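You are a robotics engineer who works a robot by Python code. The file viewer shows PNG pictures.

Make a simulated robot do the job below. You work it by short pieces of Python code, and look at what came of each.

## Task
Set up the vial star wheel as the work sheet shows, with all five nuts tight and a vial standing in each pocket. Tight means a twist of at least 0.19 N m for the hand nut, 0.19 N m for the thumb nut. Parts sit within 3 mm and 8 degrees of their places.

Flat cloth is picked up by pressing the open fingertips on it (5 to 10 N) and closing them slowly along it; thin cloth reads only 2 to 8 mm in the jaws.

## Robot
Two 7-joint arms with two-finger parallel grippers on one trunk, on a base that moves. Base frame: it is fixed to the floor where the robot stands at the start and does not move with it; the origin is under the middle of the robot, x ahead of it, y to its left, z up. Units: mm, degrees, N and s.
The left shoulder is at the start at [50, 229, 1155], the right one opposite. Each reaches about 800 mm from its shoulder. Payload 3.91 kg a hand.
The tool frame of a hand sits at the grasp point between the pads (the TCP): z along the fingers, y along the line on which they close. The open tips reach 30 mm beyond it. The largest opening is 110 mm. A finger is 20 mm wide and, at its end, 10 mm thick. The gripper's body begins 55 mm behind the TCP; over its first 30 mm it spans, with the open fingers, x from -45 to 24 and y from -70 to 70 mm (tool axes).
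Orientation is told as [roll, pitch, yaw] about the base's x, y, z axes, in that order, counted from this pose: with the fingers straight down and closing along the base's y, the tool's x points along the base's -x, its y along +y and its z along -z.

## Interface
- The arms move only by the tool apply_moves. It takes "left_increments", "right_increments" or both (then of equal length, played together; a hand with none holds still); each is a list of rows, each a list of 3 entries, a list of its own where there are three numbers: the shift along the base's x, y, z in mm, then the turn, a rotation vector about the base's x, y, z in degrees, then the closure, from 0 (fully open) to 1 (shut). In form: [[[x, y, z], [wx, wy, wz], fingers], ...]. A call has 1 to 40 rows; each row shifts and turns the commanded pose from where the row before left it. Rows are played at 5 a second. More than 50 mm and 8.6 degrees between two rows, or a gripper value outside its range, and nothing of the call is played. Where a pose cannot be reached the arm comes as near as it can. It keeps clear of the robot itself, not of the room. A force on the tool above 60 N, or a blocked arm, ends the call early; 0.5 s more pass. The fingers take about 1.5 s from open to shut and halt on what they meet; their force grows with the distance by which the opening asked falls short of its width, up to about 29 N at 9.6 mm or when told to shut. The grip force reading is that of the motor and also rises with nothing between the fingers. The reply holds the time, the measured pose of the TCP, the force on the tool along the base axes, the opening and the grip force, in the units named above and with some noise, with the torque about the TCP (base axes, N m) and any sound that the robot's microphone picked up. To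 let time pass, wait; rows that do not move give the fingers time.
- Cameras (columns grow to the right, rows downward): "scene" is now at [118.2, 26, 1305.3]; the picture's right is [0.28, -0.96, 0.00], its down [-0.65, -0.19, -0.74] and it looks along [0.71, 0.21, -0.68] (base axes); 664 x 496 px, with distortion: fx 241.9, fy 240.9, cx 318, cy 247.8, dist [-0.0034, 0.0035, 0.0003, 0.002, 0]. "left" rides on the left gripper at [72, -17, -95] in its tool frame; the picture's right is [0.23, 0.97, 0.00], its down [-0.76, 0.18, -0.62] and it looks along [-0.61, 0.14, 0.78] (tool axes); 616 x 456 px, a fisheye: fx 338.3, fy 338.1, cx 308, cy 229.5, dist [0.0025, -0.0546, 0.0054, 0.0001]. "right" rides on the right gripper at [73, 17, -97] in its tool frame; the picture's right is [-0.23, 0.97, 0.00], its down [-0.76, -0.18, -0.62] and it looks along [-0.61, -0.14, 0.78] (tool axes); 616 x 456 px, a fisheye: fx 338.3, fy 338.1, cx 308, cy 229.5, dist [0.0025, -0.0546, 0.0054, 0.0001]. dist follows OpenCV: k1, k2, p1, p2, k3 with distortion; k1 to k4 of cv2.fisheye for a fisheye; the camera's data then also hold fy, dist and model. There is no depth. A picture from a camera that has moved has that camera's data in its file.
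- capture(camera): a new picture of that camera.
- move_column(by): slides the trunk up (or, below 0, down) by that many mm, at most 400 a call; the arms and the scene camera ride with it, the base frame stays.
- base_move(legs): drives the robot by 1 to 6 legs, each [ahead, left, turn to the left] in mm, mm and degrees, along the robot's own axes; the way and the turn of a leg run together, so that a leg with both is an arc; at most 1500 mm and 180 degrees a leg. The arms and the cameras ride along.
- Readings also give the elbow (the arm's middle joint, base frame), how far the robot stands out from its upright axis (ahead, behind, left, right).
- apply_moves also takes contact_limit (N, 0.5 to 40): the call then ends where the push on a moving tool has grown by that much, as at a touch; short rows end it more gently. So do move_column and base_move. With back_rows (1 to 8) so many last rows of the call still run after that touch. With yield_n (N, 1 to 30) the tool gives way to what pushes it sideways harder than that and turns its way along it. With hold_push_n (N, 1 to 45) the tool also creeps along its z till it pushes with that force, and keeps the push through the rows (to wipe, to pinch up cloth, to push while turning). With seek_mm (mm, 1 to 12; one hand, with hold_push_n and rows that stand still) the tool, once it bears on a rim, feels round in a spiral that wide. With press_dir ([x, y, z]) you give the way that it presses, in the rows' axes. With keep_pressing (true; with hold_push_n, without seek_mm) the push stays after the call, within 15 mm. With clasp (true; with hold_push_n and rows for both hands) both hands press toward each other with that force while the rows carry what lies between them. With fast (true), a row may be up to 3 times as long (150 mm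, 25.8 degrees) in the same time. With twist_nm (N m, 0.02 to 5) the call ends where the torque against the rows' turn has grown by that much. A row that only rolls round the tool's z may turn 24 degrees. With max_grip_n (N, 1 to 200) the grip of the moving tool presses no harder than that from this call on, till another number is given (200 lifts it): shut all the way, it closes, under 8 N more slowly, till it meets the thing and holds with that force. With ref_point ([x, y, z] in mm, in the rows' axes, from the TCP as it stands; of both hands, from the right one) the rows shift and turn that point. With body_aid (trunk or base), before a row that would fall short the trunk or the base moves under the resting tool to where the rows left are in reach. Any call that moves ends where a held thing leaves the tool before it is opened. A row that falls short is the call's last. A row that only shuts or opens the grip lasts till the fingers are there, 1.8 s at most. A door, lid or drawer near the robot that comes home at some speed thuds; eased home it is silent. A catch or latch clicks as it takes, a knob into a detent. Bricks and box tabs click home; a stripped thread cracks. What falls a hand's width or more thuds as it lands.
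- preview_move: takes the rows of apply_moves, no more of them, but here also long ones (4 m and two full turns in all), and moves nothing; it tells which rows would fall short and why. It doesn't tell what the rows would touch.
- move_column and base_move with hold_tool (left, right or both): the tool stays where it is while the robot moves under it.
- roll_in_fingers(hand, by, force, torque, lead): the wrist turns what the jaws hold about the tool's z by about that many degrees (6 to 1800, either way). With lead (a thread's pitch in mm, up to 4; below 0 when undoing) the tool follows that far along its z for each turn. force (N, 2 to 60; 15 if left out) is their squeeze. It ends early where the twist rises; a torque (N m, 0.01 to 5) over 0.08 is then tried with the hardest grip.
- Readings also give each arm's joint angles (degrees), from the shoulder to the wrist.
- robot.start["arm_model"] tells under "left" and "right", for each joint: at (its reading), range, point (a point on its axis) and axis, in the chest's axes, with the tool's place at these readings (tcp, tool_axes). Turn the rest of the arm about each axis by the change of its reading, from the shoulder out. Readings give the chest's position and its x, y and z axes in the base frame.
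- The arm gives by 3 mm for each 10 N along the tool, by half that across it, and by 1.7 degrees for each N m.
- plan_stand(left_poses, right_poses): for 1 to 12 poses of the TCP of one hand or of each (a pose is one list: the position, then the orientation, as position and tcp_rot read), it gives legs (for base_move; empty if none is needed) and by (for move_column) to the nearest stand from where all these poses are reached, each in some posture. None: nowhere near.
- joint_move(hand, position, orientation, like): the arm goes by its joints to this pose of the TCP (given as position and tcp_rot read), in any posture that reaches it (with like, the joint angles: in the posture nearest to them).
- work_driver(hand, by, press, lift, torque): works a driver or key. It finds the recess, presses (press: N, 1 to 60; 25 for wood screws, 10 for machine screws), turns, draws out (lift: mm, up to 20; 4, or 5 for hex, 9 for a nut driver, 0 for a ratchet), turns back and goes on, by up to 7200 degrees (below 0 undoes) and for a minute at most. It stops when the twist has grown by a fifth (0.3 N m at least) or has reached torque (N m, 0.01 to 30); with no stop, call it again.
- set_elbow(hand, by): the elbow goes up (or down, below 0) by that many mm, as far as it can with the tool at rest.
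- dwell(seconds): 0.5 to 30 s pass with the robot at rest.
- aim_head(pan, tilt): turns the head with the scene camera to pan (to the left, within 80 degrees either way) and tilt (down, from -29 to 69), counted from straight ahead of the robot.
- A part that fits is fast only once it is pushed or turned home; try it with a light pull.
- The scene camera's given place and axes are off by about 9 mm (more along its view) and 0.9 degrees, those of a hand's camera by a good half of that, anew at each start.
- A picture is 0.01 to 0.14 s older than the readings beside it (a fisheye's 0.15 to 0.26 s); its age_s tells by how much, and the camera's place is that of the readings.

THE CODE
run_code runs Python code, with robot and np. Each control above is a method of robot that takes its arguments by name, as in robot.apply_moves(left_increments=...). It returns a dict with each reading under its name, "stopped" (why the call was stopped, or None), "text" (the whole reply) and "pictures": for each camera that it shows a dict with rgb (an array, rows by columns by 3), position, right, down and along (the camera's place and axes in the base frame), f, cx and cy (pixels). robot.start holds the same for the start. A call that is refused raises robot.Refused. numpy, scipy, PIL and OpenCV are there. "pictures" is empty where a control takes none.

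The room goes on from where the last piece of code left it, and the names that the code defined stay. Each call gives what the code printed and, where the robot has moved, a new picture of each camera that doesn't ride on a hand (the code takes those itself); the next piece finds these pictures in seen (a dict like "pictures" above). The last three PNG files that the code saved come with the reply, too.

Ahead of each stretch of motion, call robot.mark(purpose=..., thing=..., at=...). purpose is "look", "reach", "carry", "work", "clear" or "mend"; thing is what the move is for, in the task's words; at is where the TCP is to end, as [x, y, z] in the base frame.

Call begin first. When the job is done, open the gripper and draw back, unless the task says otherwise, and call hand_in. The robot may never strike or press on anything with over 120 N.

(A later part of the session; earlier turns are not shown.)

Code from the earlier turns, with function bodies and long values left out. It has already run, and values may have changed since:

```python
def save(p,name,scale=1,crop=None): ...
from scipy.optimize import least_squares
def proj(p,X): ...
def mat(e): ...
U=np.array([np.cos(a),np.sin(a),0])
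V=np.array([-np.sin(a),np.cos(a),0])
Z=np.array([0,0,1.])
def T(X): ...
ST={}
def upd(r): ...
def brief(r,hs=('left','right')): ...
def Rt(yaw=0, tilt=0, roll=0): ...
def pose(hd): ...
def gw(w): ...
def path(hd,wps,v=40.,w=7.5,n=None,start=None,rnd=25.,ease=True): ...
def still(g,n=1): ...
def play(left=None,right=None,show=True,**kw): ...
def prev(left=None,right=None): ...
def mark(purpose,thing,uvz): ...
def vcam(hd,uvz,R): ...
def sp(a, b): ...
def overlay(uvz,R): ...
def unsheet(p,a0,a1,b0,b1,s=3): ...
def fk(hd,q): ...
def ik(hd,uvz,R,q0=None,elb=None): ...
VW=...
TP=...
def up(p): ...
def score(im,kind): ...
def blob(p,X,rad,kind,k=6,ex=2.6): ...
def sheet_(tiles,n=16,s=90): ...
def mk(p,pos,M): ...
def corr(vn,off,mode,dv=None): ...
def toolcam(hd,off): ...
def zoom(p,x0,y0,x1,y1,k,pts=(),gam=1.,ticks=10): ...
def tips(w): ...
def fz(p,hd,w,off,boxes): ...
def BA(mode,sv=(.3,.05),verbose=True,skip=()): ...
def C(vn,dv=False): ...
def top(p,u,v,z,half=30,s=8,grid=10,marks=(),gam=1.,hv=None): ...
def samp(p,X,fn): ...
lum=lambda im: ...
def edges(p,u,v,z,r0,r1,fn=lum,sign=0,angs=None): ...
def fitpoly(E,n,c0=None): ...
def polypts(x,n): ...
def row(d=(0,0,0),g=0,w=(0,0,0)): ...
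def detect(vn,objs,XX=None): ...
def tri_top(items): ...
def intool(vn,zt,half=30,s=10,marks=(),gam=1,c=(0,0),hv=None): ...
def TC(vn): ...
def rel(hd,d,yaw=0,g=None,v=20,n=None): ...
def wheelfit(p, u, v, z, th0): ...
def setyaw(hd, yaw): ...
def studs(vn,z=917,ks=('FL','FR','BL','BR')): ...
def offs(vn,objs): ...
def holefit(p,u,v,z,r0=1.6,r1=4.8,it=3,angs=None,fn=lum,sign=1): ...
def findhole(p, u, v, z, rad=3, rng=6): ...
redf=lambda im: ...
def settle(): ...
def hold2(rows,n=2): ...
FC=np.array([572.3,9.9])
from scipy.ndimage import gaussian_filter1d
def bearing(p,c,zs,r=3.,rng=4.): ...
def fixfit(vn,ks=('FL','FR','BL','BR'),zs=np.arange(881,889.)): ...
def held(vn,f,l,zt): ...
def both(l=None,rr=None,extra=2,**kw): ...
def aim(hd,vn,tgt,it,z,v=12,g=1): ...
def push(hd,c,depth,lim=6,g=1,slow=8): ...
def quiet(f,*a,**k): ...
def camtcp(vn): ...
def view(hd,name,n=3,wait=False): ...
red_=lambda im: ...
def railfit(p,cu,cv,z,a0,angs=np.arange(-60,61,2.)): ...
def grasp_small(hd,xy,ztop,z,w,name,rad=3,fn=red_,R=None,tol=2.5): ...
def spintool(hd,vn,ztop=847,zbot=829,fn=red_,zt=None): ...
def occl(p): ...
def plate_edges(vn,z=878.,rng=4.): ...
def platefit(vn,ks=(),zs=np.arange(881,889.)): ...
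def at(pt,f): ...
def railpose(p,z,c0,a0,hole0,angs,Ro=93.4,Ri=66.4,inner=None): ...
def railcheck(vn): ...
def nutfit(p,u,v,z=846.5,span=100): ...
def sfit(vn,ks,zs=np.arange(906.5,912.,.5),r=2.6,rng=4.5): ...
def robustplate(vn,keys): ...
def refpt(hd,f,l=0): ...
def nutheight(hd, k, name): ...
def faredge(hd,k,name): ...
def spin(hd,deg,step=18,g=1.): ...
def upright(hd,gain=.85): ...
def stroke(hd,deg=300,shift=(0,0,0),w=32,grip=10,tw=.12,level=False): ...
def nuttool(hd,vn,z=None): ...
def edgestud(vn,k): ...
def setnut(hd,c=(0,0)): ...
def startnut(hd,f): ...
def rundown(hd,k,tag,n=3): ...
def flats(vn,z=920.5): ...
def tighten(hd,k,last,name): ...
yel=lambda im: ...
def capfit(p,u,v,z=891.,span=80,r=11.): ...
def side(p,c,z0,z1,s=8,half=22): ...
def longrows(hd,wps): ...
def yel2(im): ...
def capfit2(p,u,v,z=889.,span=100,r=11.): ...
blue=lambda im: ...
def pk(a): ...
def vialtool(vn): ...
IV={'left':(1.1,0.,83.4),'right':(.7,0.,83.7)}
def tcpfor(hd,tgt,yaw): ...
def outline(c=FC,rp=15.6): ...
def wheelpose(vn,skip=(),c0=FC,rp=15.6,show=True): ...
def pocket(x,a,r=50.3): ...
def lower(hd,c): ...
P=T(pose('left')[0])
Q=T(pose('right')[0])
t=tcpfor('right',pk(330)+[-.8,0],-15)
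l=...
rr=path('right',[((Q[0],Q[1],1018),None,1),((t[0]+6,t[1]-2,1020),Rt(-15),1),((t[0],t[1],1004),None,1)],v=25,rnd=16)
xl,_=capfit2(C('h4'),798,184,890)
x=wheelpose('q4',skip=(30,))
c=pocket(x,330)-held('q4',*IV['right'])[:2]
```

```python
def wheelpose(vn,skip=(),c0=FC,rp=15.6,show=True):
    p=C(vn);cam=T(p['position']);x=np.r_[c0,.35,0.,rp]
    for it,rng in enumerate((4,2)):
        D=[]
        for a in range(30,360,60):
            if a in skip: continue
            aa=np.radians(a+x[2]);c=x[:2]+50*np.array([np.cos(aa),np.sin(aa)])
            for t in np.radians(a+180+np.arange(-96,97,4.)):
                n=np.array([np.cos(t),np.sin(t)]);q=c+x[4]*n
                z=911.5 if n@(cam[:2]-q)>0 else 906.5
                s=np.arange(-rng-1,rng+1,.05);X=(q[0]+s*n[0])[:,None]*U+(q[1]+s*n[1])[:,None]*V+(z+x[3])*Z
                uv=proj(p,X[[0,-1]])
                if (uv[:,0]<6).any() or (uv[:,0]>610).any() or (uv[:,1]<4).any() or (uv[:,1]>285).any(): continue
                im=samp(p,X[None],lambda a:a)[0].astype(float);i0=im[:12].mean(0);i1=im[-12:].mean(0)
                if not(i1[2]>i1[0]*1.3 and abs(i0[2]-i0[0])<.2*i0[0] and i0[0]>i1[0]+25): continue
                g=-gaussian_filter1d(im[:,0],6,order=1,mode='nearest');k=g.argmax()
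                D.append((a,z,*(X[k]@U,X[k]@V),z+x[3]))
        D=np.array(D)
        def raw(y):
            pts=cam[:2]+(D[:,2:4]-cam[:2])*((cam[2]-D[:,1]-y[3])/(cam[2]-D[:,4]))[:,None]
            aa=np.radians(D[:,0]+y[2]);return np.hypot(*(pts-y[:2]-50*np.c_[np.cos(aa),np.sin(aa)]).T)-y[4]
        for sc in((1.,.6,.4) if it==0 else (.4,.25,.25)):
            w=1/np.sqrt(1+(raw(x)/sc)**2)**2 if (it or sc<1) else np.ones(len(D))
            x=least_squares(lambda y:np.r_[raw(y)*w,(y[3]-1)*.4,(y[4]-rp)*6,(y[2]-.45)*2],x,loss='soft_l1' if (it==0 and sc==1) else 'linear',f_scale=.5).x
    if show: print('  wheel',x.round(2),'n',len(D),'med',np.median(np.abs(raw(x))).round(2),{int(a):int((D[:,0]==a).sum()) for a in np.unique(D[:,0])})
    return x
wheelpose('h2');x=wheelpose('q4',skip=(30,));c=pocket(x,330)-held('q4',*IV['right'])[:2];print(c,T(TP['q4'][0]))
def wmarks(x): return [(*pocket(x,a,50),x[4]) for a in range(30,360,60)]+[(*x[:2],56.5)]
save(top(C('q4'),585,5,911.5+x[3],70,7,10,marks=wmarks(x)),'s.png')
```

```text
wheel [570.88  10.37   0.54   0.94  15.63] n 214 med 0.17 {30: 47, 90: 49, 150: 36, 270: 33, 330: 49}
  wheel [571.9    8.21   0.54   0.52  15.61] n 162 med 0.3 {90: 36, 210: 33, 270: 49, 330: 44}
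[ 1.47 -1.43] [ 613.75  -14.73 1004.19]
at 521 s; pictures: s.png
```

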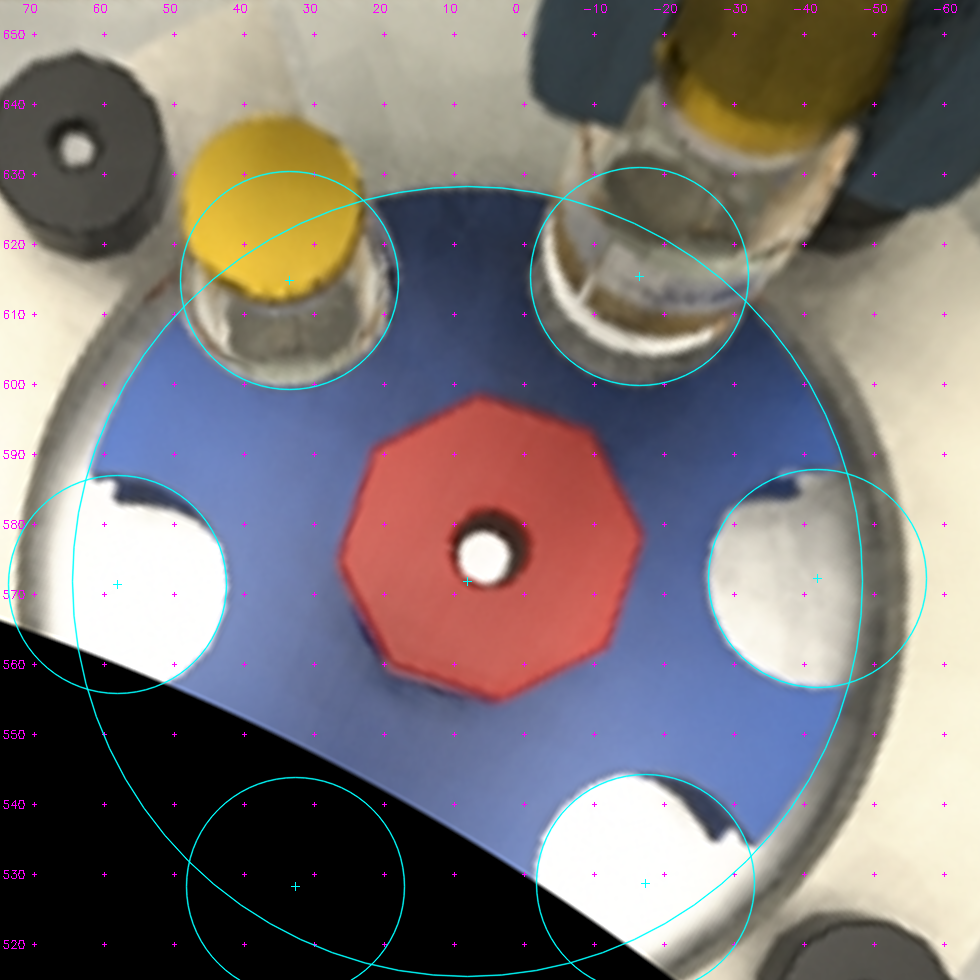

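```python
def lowrows(hd,c):
    z=T(pose(hd)[0])[2];tot=z-(878.5+IV[hd][2])+3.5
    rows=[row((c[0],c[1],-2.5),1)];left=tot-2.5
    while left>.01:
        s=min(left,5 if left>9 else 2.2);rows.append(row((0,0,-s),1));left-=s
    return rows
def downrows(hd,xy,z=912,n=8):
    P=T(pose(hd)[0]);return path(hd,[((xy[0],xy[1],(P[2]*2+z)/3),None,gw(38)),((xy[0],xy[1],z),None,gw(36))],v=13,n=n,rnd=4,ease=False)
mark('carry','vial',(615.1,-16.1,962))
r=play(left=downrows('left',(798.6,183.3)),right=lowrows('right',(1.3,-1.4)),contact_limit=2.5)
print('bottom',ST['right_position'][2]-IV['right'][2])
view('left','h5');view('right','q5');vialtool('h5')
save(VW['h5'][1],'l.png',1.5);save(VW['q5'][1],'r.png',1.5)
```

```text
t 524.1 stopped: stopped in row 11 (right hand): the force on the tool changed by as much as was asked; the commanded pose now lies on the row's line, as far along as the tool got
  left uvz [798.05 183.79 910.5 ] rot [-0.1, -0.4, 42.1] F [-0.3, -0.3, 0.7] Tq [-0.03, 0.01, -0.02] w 35.9 ff 0.1 elb [ 514.1   286.47 1128.2 ] q [84.4, 13.8, -89.2, 37.4, -93.1, 85.0, -126.2]
  right uvz [614.63 -14.91 963.6 ] rot [-0.2, 0.0, -3.3] F [0.3, 0.7, 0.8] Tq [0.03, -0.01, 0.03] w 20.9 ff 16.5 elb [ 511.18 -295.74 1141.5 ] q [87.1, 16.7, -86.9, 90.6, -92.6, 92.5, -91.2]
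   left joints allow a turn about the tool's z of : [40.0, -300.0]
   right joints allow a turn about the tool's z of : [260.0, -80.0]
   stopped in row 11 (right hand) : the force on the tool changed by as much as was asked; the commanded pose now lies on the row's line, as far along as the tool got
bottom 879.9
  cap in tool [ 0.55  0.33 10.9 ] 0.1 zt 20.9
at 524 s; pictures: scene, l.png, r.png
```

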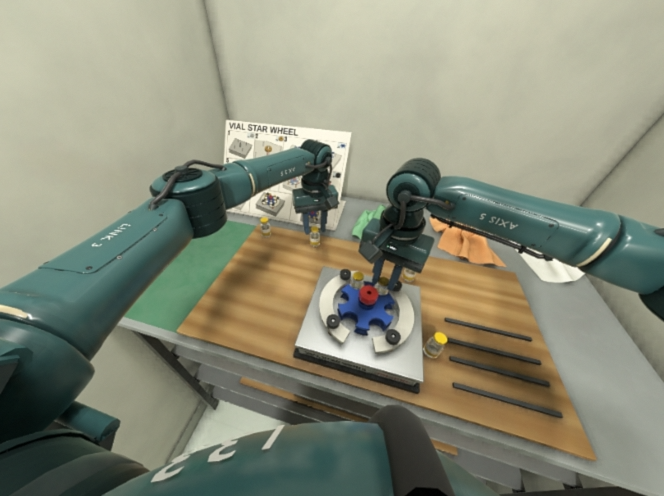

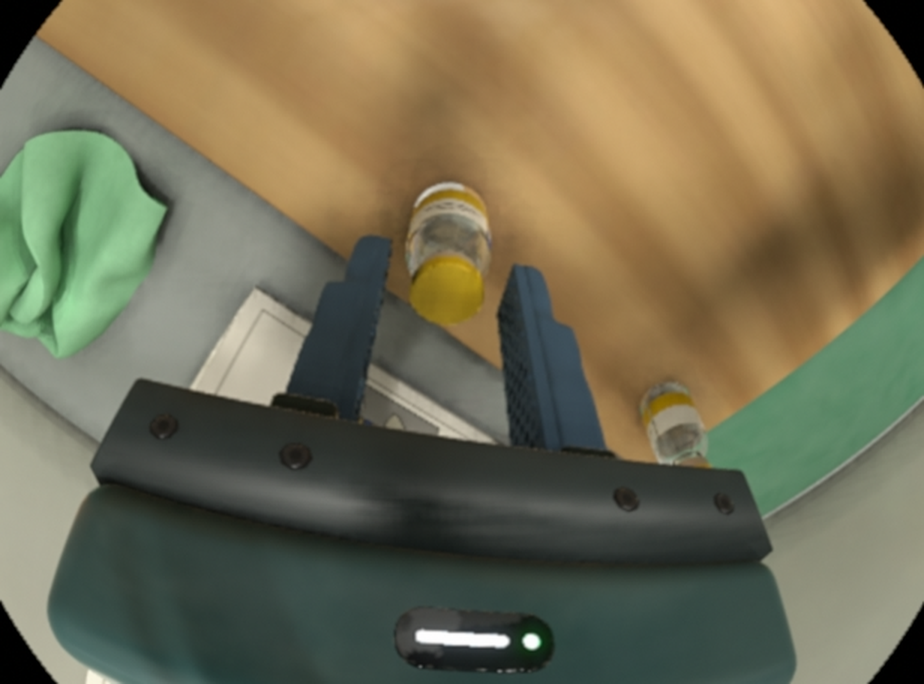

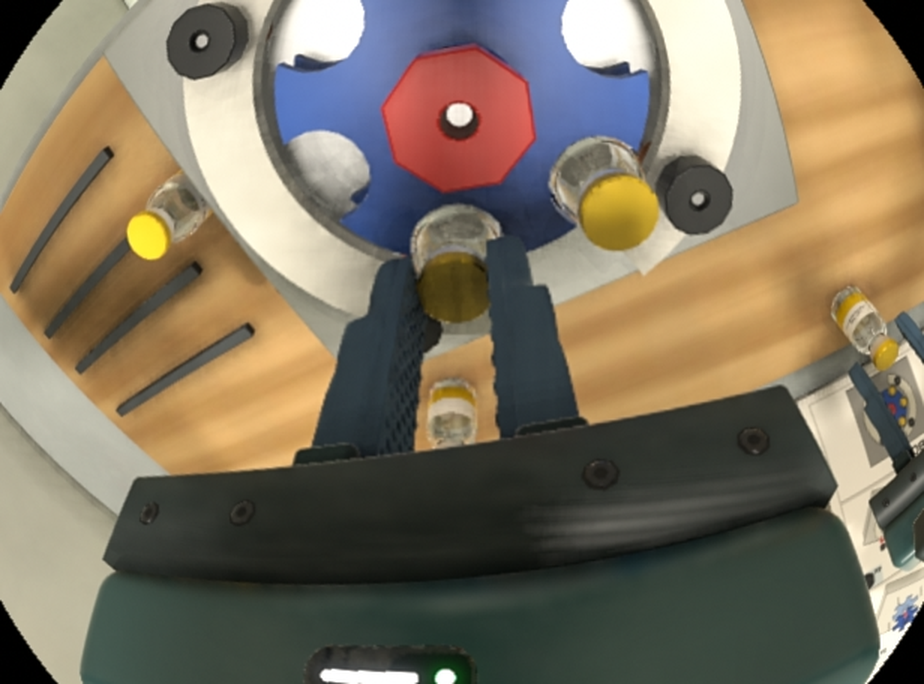

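```python
play(left=still(1.),right=[row((0,0,0),gw(35))],max_grip_n=18)
view('left','h6');xl,zl=vialtool('h6');IV['left']=(xl[0]+xl[2]-11-.2,0.,zl+61);print(IV)
assert 19.5<ST['left_width']<22.5 and ST['right_width']>31
P=T(pose('left')[0]);Q=T(pose('right')[0]);t=tcpfor('left',pk(90)+[-1.2,.5],75)
rr=path('right',[((Q[0],Q[1],996),None,gw(35)),((728,-80,990),Rt(-35),gw(40)),((741.3,-88.4,950),Rt(-35),None)],v=28,w=7,rnd=12)
l=path('left',[((P[0]-4,P[1]-2,985),None,1),((680,135,1018),Rt(55),1),((t[0]+3,t[1]+4,1018),Rt(75),1),((t[0],t[1],1003),None,1)],v=26,rnd=16)
print(len(l),len(rr));prev(l,rr)
mark('carry','vial',(*t,961));both(l,rr)
view('left','h7');view('right','q6')
xr,_=capfit2(C('q6'),741,-88,890);print(xr,T(TP['q6'][0]))
x=wheelpose('h7',skip=(30,330));c=pocket(x,90)-held('h7',*IV['left'])[:2];print(c)
save(VW['h7'][1],'l.png',1.5);save(VW['q6'][1],'r.png',1.5)
save(np.hstack([top(C('h7'),572,25,911.5+x[3],62,6.45,10,marks=wmarks(x))[:800],np.vstack([intool(n,IV['left'][2],25,8,marks=[(1,0,13)]) for n in('h6','h7')])[:799]]),'s.png')
```

```text
t 525.3 stopped: None
  left uvz [798.25 183.75 910.5 ] rot [-0.1, -0.4, 42.1] F [-0.2, 0.0, 0.5] Tq [-0.03, -0.03, 0.02] w 20.4 ff 17.1 elb [ 514.1   286.47 1128.2 ] q [84.4, 13.8, -89.2, 37.4, -93.1, 84.9, -126.2]
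  right uvz [614.63 -14.91 963.6 ] rot [-0.2, 0.0, -3.3] F [0.0, 0.0, -0.6] Tq [0.04, 0.0, 0.01] w 35.0 ff 0.1 elb [ 511.18 -295.74 1141.5 ] q [87.1, 16.7, -86.9, 90.6, -92.6, 92.5, -91.2]
   left_mean force : [-0.23, 0.02, 0.13]
   right_mean force : [-0.05, -0.08, 0.08]
   left joints allow a turn about the tool's z of : [40.0, -300.0]
   right joints allow a turn about the tool's z of : [260.0, -80.0]
  cap in tool [ 0.86  0.46 10.44] 0.22 zt 20.9
{'left': (np.float64(0.0908285094206775), 0.0, np.float64(81.91769158735849)), 'right': (0.7, 0.0, 83.7)}
15 9
every row is in reach
t 528.8 stopped: None
  left uvz [ 569.91   59.41 1005.1 ] rot [0.1, -0.1, 87.1] F [0.9, 0.4, -0.1] Tq [-0.01, 0.01, 0.04] w 20.4 ff 16.9 elb [ 496.25  348.23 1166.1 ] q [92.0, 26.1, -85.3, 105.5, -86.8, 95.0, -25.2]
  right uvz [741.54 -88.82 950.  ] rot [0.3, -0.2, -22.6] F [0.1, 0.4, 1.7] Tq [0.01, -0.02, -0.02] w 39.8 ff 0.1 elb [ 513.38 -287.32 1139.1 ] q [86.6, 14.8, -86.9, 59.7, -94.0, 90.0, -100.7]
   left_mean force : [0.39, 0.0, -0.54]
   right_mean force : [-0.21, -0.27, -0.17]
   left joints allow a turn about the tool's z of : [140.0, -200.0]
   right joints allow a turn about the tool's z of : [270.0, -70.0]
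[740.59 -88.02  11.14] [741.54 -88.82 949.54]
  wheel [571.05  10.6    0.62   1.96  15.59] n 120 med 0.18 {90: 38, 150: 45, 210: 37}
[0.72 1.16]
at 529 s; pictures: scene, l.png, r.png, s.png
```

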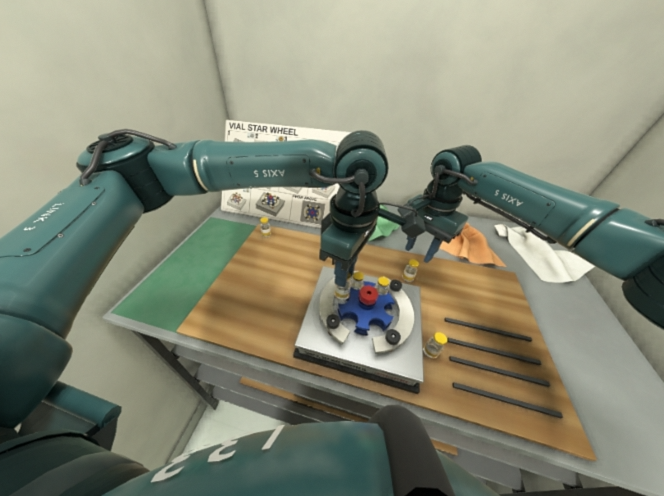

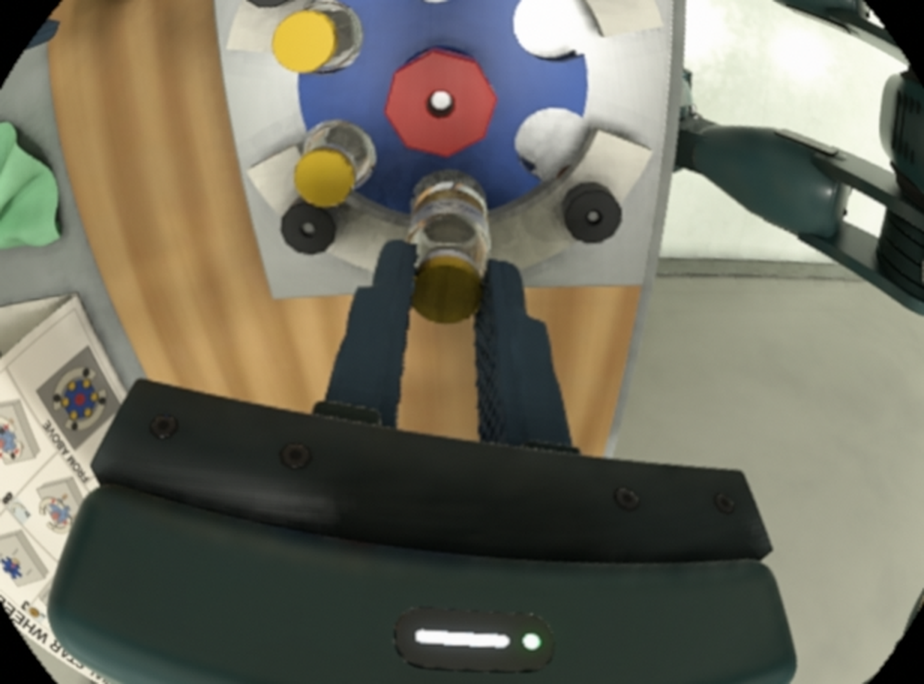

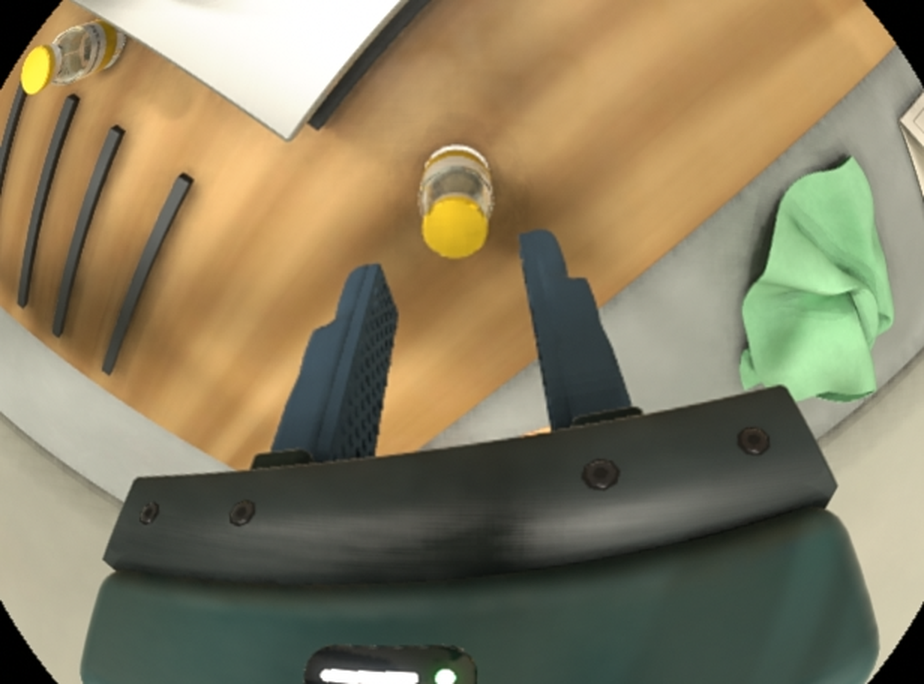

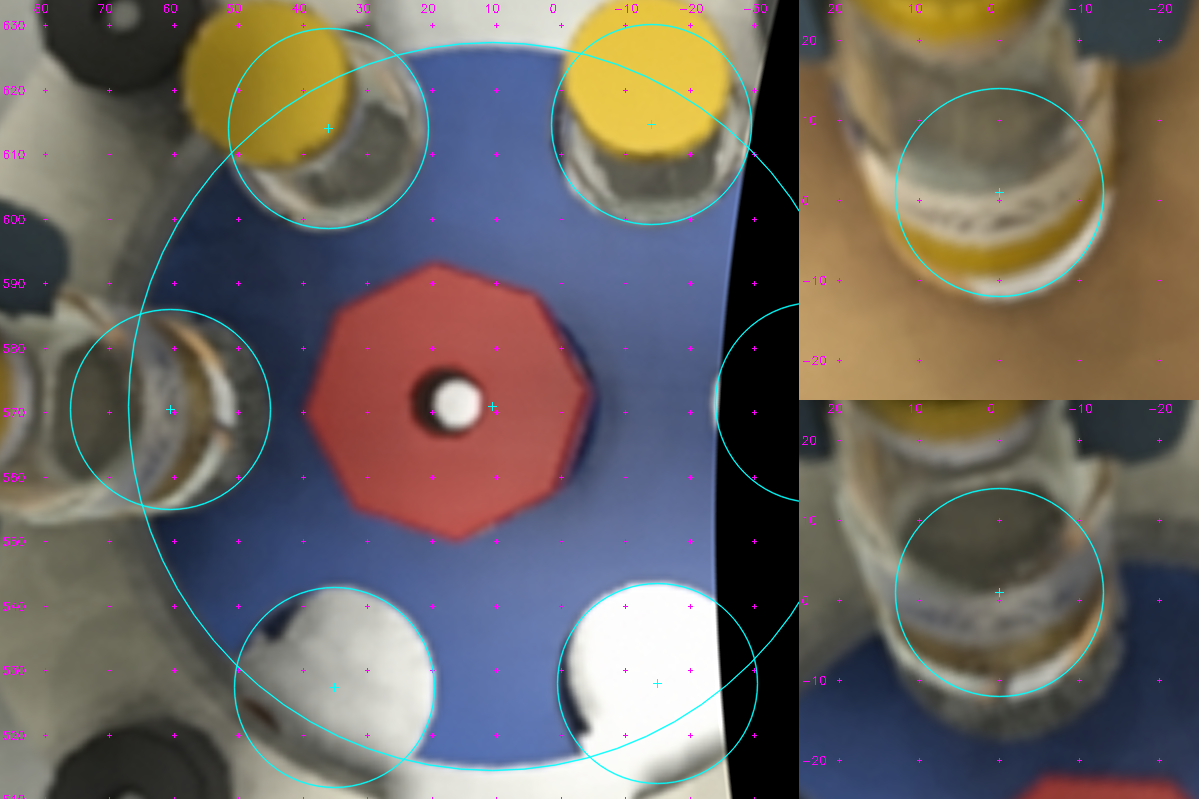

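```python
mark('carry','vial',(570.5,60.1,961))
r=play(left=lowrows('left',(.6,.7)),right=downrows('right',(740.5,-87.9)),contact_limit=2.5)
print('bottom',ST['left_position'][2]-IV['left'][2])
view('left','h8');view('right','q7');vialtool('q7')
save(VW['h8'][1],'l.png',1.5);save(VW['q7'][1],'r.png',1.5)
```

```text
t 531.5 stopped: stopped in row 11 (left hand): the force on the tool changed by as much as was asked; the commanded pose now lies on the row's line, as far along as the tool got
  left uvz [570.09  60.29 962.3 ] rot [0.0, -0.2, 87.1] F [-0.4, -0.8, 1.1] Tq [0.0, 0.0, -0.01] w 20.4 ff 16.7 elb [ 496.7   351.82 1148.4 ] q [87.8, 26.5, -88.4, 106.0, -91.7, 91.3, -25.5]
  right uvz [740.44 -87.25 910.7 ] rot [0.3, -0.1, -22.6] F [0.4, -0.6, 0.6] Tq [-0.02, 0.02, 0.03] w 36.0 ff 0.1 elb [ 512.05 -282.53 1118.7 ] q [83.2, 14.2, -88.3, 58.6, -95.6, 86.4, -101.1]
   left joints allow a turn about the tool's z of : [140.0, -200.0]
   right joints allow a turn about the tool's z of : [270.0, -70.0]
   stopped in row 11 (left hand) : the force on the tool changed by as much as was asked; the commanded pose now lies on the row's line, as far along as the tool got
bottom 880.3823084126415
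  cap in tool [-0.75 -0.62 10.71] 0.09 zt 20.5
at 532 s; pictures: scene, l.png, r.png
```

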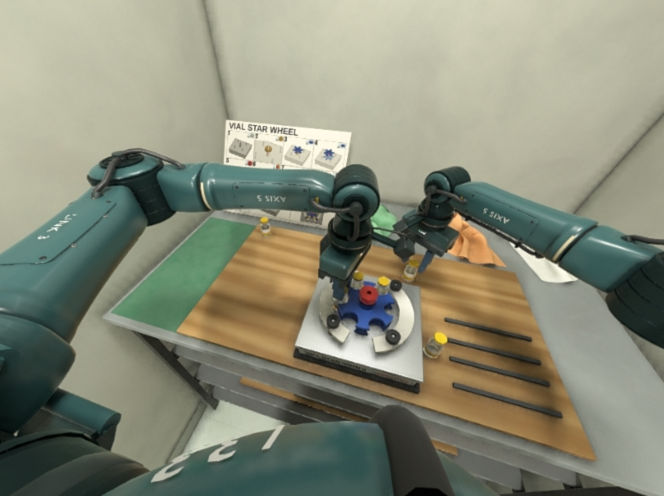

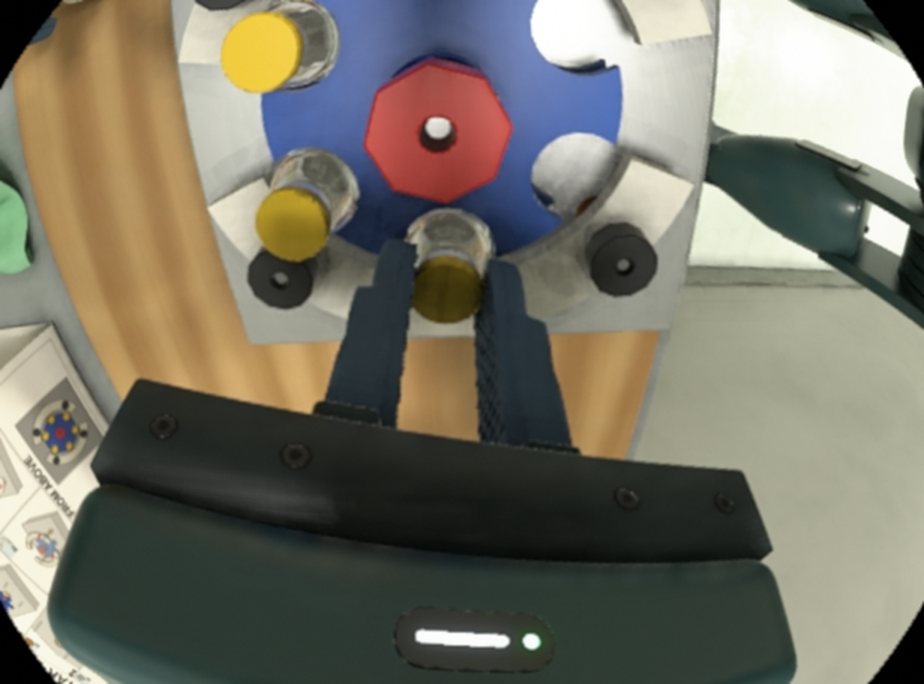

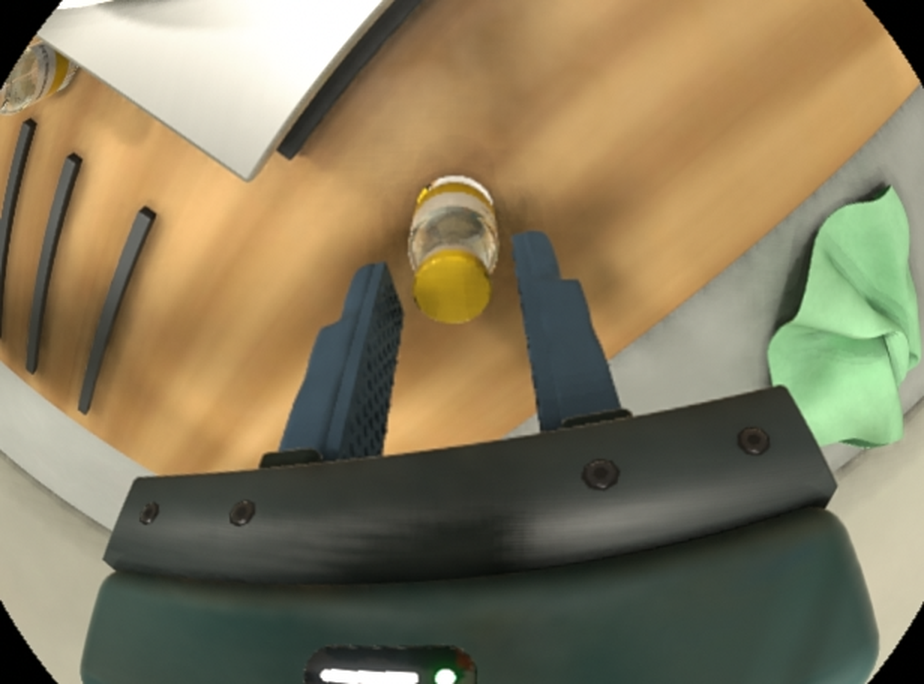

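```python
play(right=still(1.),left=[row((0,0,0),gw(35))],max_grip_n=18)
view('right','q8');xr,zr=vialtool('q8');IV['right']=(.3,0.,83.3)
assert 19.5<ST['right_width']<22.5 and ST['left_width']>31
P=T(pose('left')[0]);Q=T(pose('right')[0]);t=tcpfor('right',pk(270)+[-.4,-1.2],-75)
l=path('left',[((P[0],P[1],996),None,gw(35)),((778,320,992),Rt(28),gw(40)),((795.7,339.8,950),Rt(25),None)],v=34,w=7,rnd=14)
rr=path('right',[((Q[0]-3,Q[1],1000),None,1),((650,-82,1020),Rt(-58),1),((t[0]+3,t[1]-3,1019),Rt(-75),1),((t[0],t[1],1004),None,1)],v=22,rnd=15)
print(len(l),len(rr));prev(l,rr)
mark('carry','vial',(*t,962));both(l,rr)
view('left','h9');view('right','q9')
xl,_=capfit2(C('h9'),795.7,339.8,890);print(xl,T(TP['h9'][0]))
x=wheelpose('q9',skip=(30,90,330));c=pocket(x,270)-held('q9',*IV['right'])[:2];print(c)
save(VW['h9'][1],'l.png',1.5);save(VW['q9'][1],'r.png',1.5)
save(np.hstack([top(C('q9'),572,-5,911.5+x[3],62,6.45,10,marks=wmarks(x))[:799],np.vstack([intool(n,IV['right'][2],25,8,marks=[(1,0,13)]) for n in('q8','q9')])[:799]]),'s.png')
```

```text
t 532.5 stopped: None
  left uvz [570.09  60.29 962.3 ] rot [0.0, -0.2, 87.1] F [0.5, -0.4, -0.2] Tq [0.03, 0.01, 0.0] w 35.5 ff 0.1 elb [ 496.7   351.82 1148.4 ] q [87.8, 26.5, -88.4, 106.0, -91.7, 91.3, -25.5]
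  right uvz [740.54 -87.27 910.8 ] rot [0.3, -0.1, -22.6] F [-0.5, -0.9, 0.5] Tq [-0.02, 0.02, 0.0] w 20.6 ff 17.3 elb [ 512.05 -282.53 1118.7 ] q [83.2, 14.2, -88.3, 58.6, -95.6, 86.4, -101.1]
   left_mean force : [0.0, 0.06, 0.38]
   right_mean force : [-0.05, 0.23, -0.07]
   left joints allow a turn about the tool's z of : [140.0, -200.0]
   right joints allow a turn about the tool's z of : [270.0, -70.0]
  cap in tool [-0.63 -0.32 10.54] 0.25 zt 20.6
14 15
every row is in reach
t 536.0 stopped: None
  left uvz [796.48 341.36 949.3 ] rot [-0.2, 0.2, 36.6] F [0.2, -1.1, 0.2] Tq [0.01, 0.0, -0.02] w 39.9 ff 0.0 elb [ 496.15  353.06 1143.  ] q [87.2, 26.8, -86.3, 32.7, -93.1, 89.3, -149.4]
  right uvz [ 572.87  -41.11 1004.6 ] rot [-0.3, 0.0, -63.0] F [0.7, 0.2, -0.8] Tq [0.03, -0.02, 0.0] w 20.6 ff 17.3 elb [ 503.21 -333.72 1163.2 ] q [90.4, 23.1, -83.6, 103.0, -87.9, 96.6, -25.1]
   left_mean force : [-0.22, -0.73, -0.03]
   right_mean force : [-0.08, -0.08, -0.42]
   left joints allow a turn about the tool's z of : [20.0, -320.0]
   right joints allow a turn about the tool's z of : [200.0, -140.0]
[796.69 341.81  11.08] [796.48 341.36 949.18]
  wheel [571.2    8.42   0.54   1.15  15.61] n 116 med 0.14 {150: 34, 210: 49, 270: 33}
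[-0.9 -0.2]
at 536 s; pictures: scene, l.png, r.png, s.png
```

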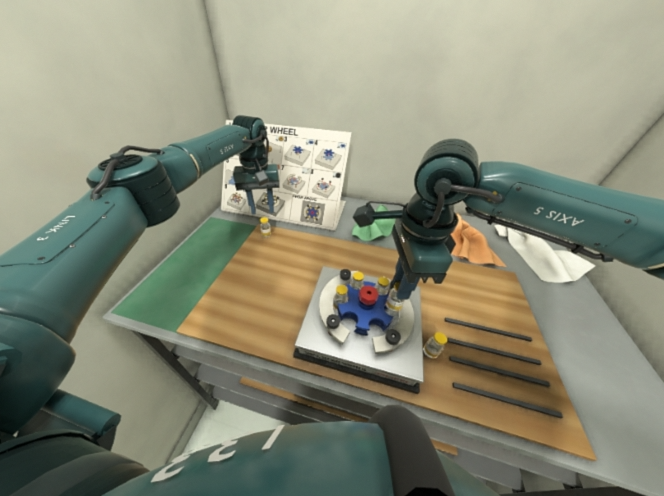

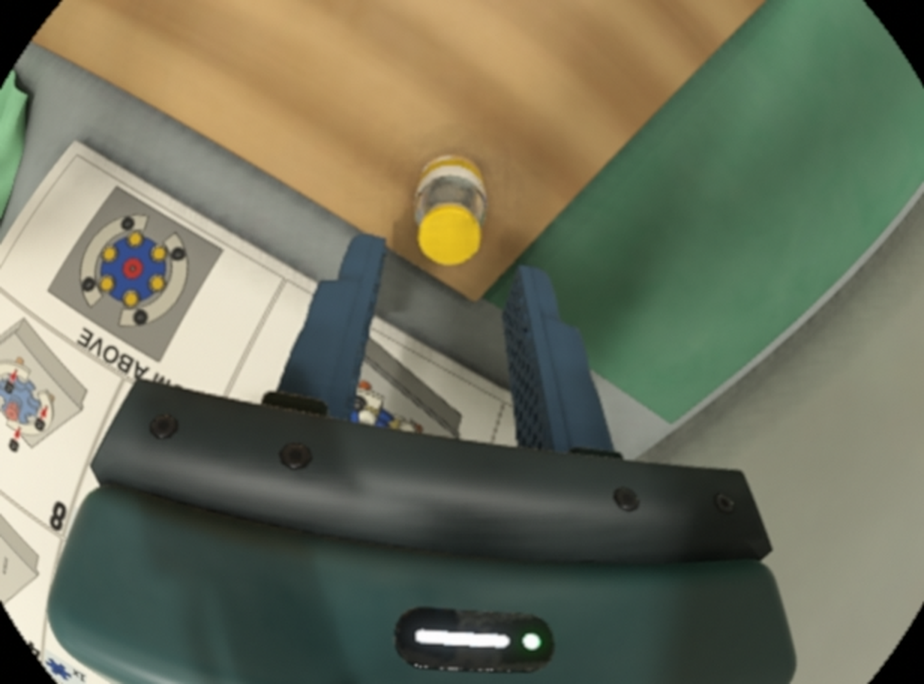

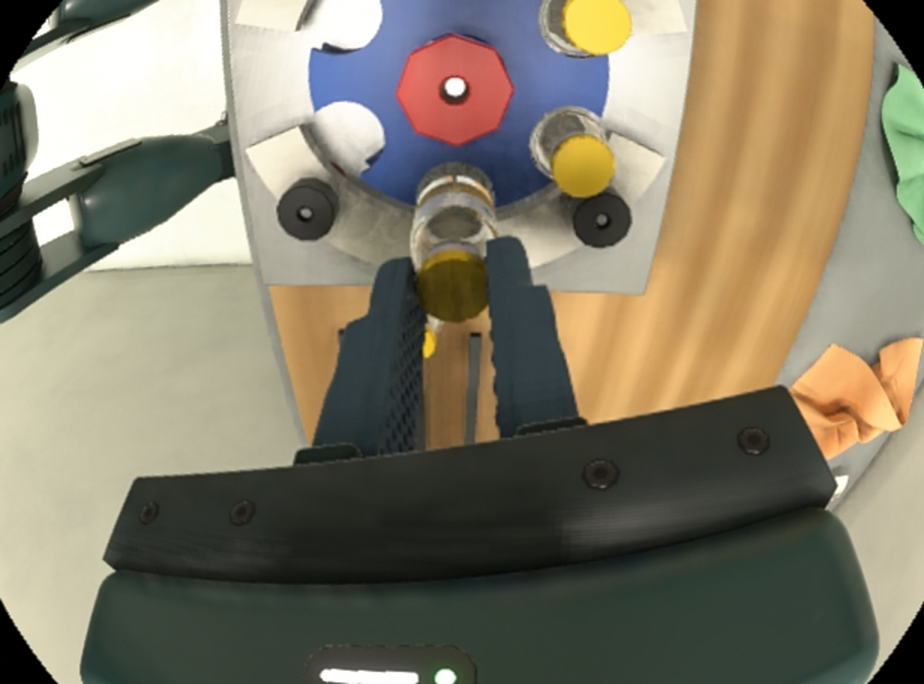

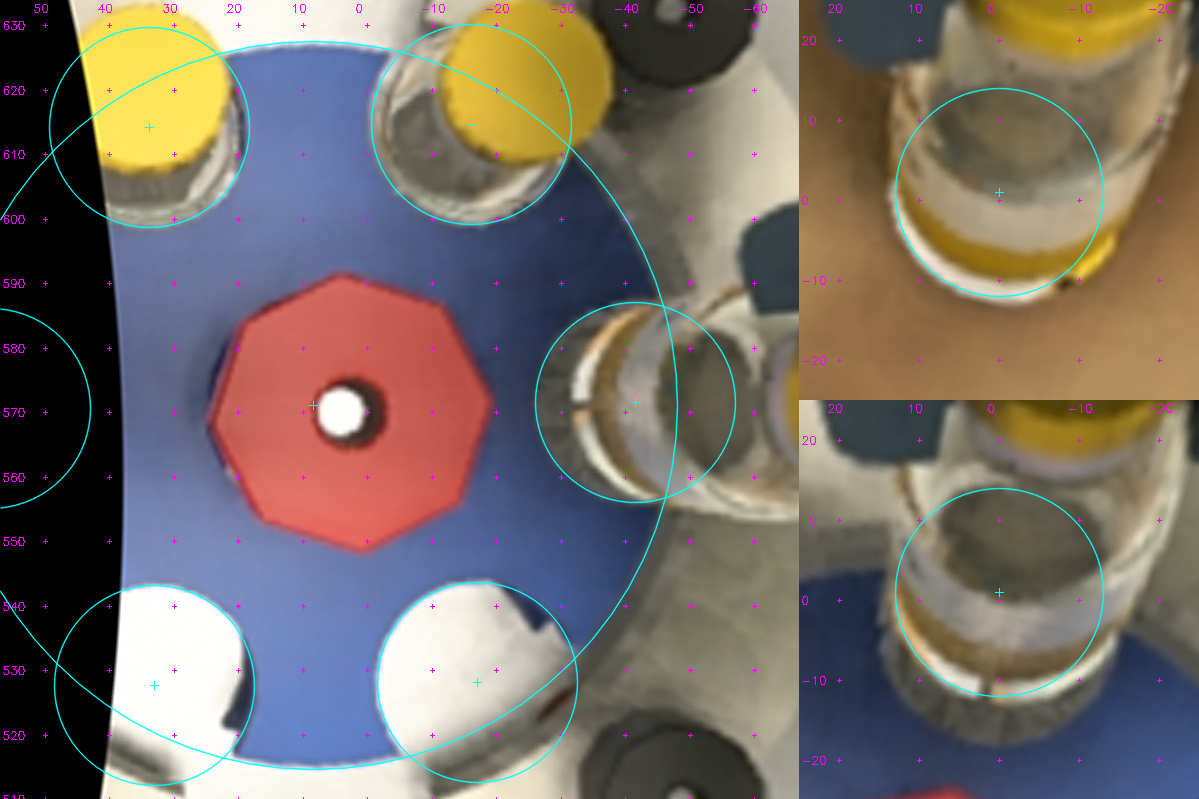

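```python
save(top(C('h9'),850,260,828,120,3.5,20),'s.png')
p=view('scene','s1');save(p,'t.png',4,(200,105,380,255))
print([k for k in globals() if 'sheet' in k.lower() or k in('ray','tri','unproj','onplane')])
```

```text
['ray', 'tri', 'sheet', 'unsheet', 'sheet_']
at 536 s; pictures: s.png, t.png
```

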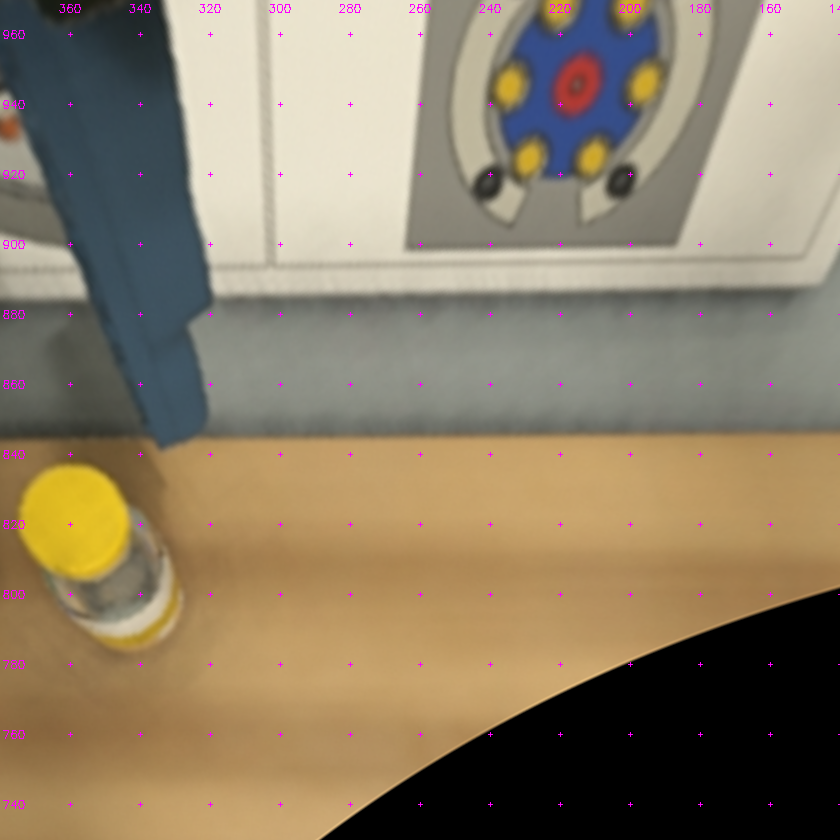

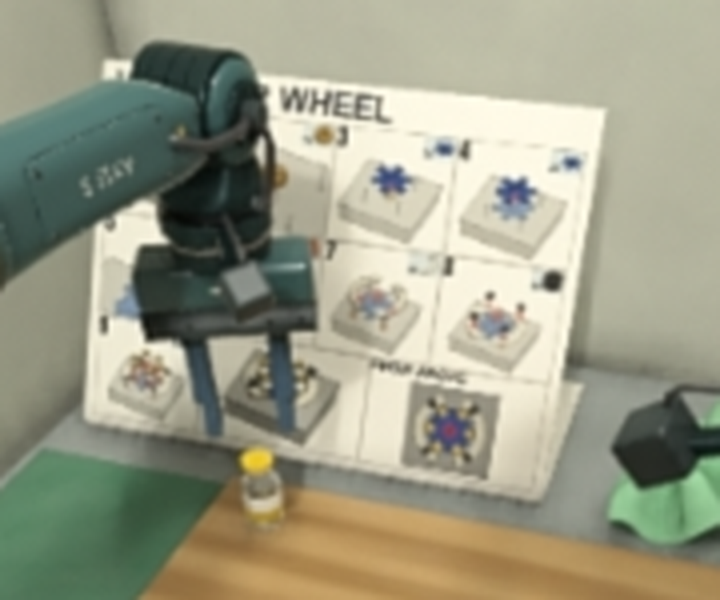

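```python
mark('carry','vial',(572,-41.3,962))
r=play(right=lowrows('right',(-.9,-.2)),left=downrows('left',(796.3,341.4),z=911.3),contact_limit=2.5)
print('bottom',ST['right_position'][2]-IV['right'][2])
view('left','h10');view('right','q10');vialtool('h10')
save(VW['h10'][1],'l.png',1.5);save(VW['q10'][1],'r.png',1.5)
```

```text
t 539.0 stopped: stopped in row 12 (right hand): the force on the tool changed by as much as was asked; the commanded pose now lies on the row's line, as far along as the tool got
  left uvz [795.14 340.83 910.6 ] rot [-0.3, 0.2, 36.6] F [0.3, 0.3, 0.8] Tq [-0.01, -0.01, 0.01] w 36.1 ff 0.0 elb [ 495.24  349.27 1126.  ] q [83.7, 25.7, -86.5, 30.7, -93.3, 85.6, -150.4]
  right uvz [571.41 -41.72 961.  ] rot [0.1, -0.1, -62.9] F [-0.1, 0.1, 0.0] Tq [-0.01, 0.01, -0.01] w 20.6 ff 17.3 elb [ 501.51 -333.05 1138.4 ] q [86.3, 23.8, -86.7, 104.2, -93.0, 92.6, -25.0]
   left joints allow a turn about the tool's z of : [20.0, -320.0]
   right joints allow a turn about the tool's z of : [200.0, -140.0]
   stopped in row 12 (right hand) : the force on the tool changed by as much as was asked; the commanded pose now lies on the row's line, as far along as the tool got
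bottom 877.7
  cap in tool [ 0.18  0.61 10.95] 0.1 zt 21.3
at 539 s; pictures: scene, l.png, r.png
```

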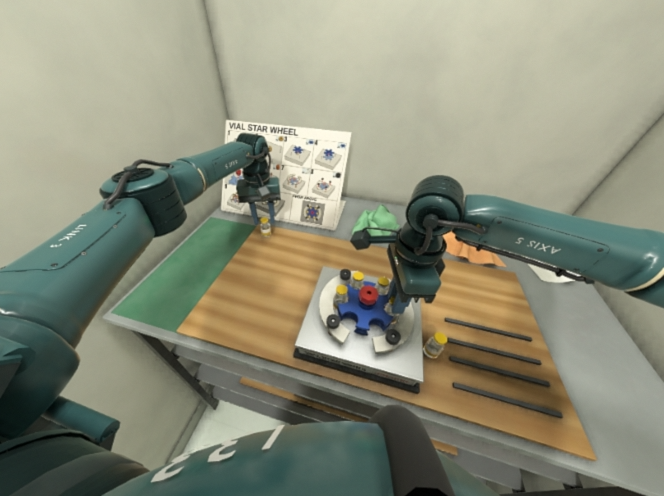

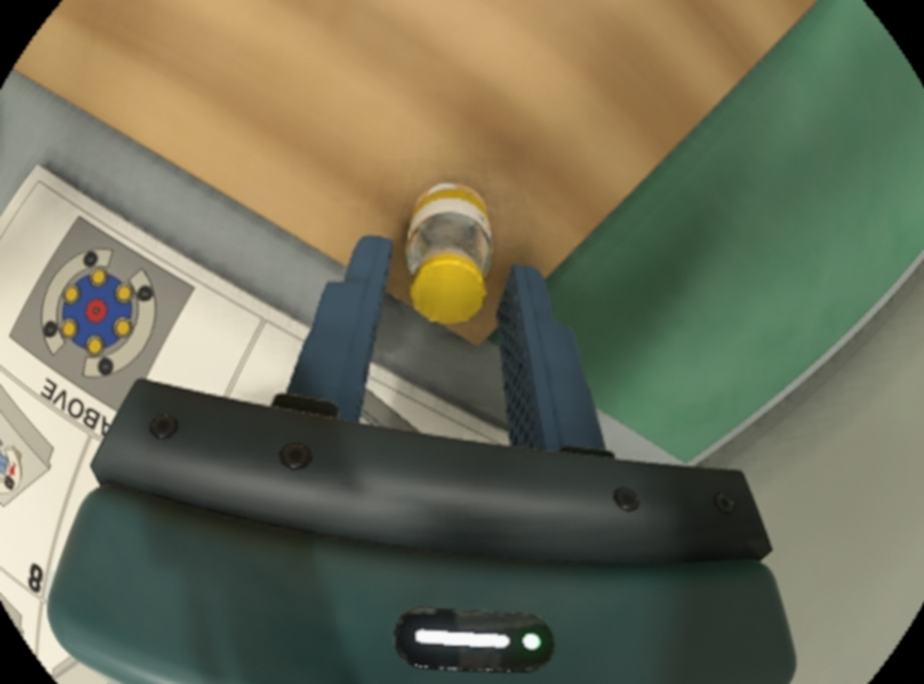

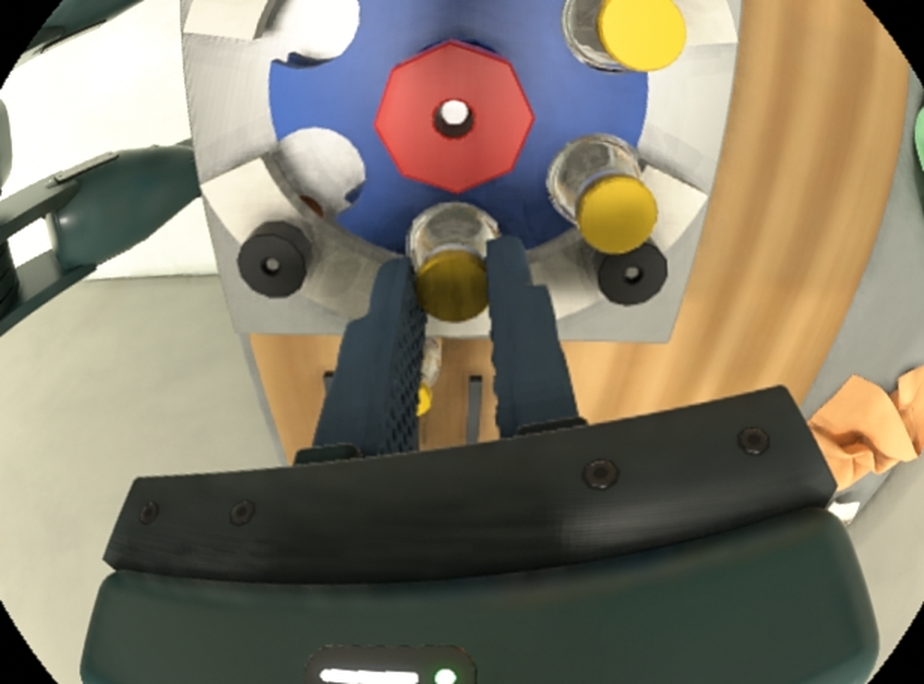

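```python
play(left=still(1.),right=[row((0,0,0),gw(35))],max_grip_n=18)
view('left','h11');xl,zl=vialtool('h11');IV['left']=(.3,0.,zl+61)
assert 19.5<ST['left_width']<22.5 and ST['right_width']>31
Q=T(pose('right')[0]);mark('reach','vial',(551.5,-135.3,912))
rr=path('right',[((Q[0],Q[1],990),None,gw(35)),((553,-128,985),Rt(-95),gw(40)),((551.5,-135.3,950),Rt(-97),None)],v=22,w=6,rnd=10)
both(None,rr);view('right','q11')
xr,_=capfit2(C('q11'),551.5,-135.3,890);print(xr,T(TP['q11'][0]))
save(VW['q11'][1],'r.png',1.5)
```

```text
t 540.1 stopped: None
  left uvz [795.14 340.83 910.7 ] rot [-0.3, 0.2, 36.6] F [0.1, 0.2, -0.7] Tq [0.01, 0.0, 0.01] w 20.9 ff 17.4 elb [ 495.24  349.27 1126.  ] q [83.7, 25.8, -86.5, 30.7, -93.3, 85.6, -150.3]
  right uvz [571.39 -41.81 961.  ] rot [0.1, -0.1, -62.9] F [0.2, -0.4, -0.2] Tq [0.02, 0.0, -0.02] w 35.6 ff 0.0 elb [ 501.51 -333.05 1138.4 ] q [86.3, 23.8, -86.7, 104.2, -93.0, 92.6, -25.0]
   left_mean force : [0.08, -0.02, -0.02]
   right_mean force : [-0.11, -0.06, -0.02]
   left joints allow a turn about the tool's z of : [20.0, -320.0]
   right joints allow a turn about the tool's z of : [200.0, -140.0]
  cap in tool [ 0.66  0.35 10.51] 0.12 zt 21.4
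t 542.7 stopped: None
  right uvz [ 551.37 -134.07  949.7 ] rot [-0.2, 0.3, -85.2] F [1.2, -0.3, -0.4] Tq [0.0, 0.0, 0.0] w 40.1 ff 0.0 elb [ 451.95 -417.59 1132.2 ] q [83.7, 41.9, -85.8, 116.5, -94.1, 91.8, -8.5]
   left_mean force : [-0.07, -0.02, -0.06]
   right_mean force : [0.39, 0.07, 0.1]
   right joints allow a turn about the tool's z of : [180.0, -160.0]
[ 550.87 -134.65   11.13] [ 551.37 -134.07  949.53]
at 543 s; pictures: scene, r.png
```

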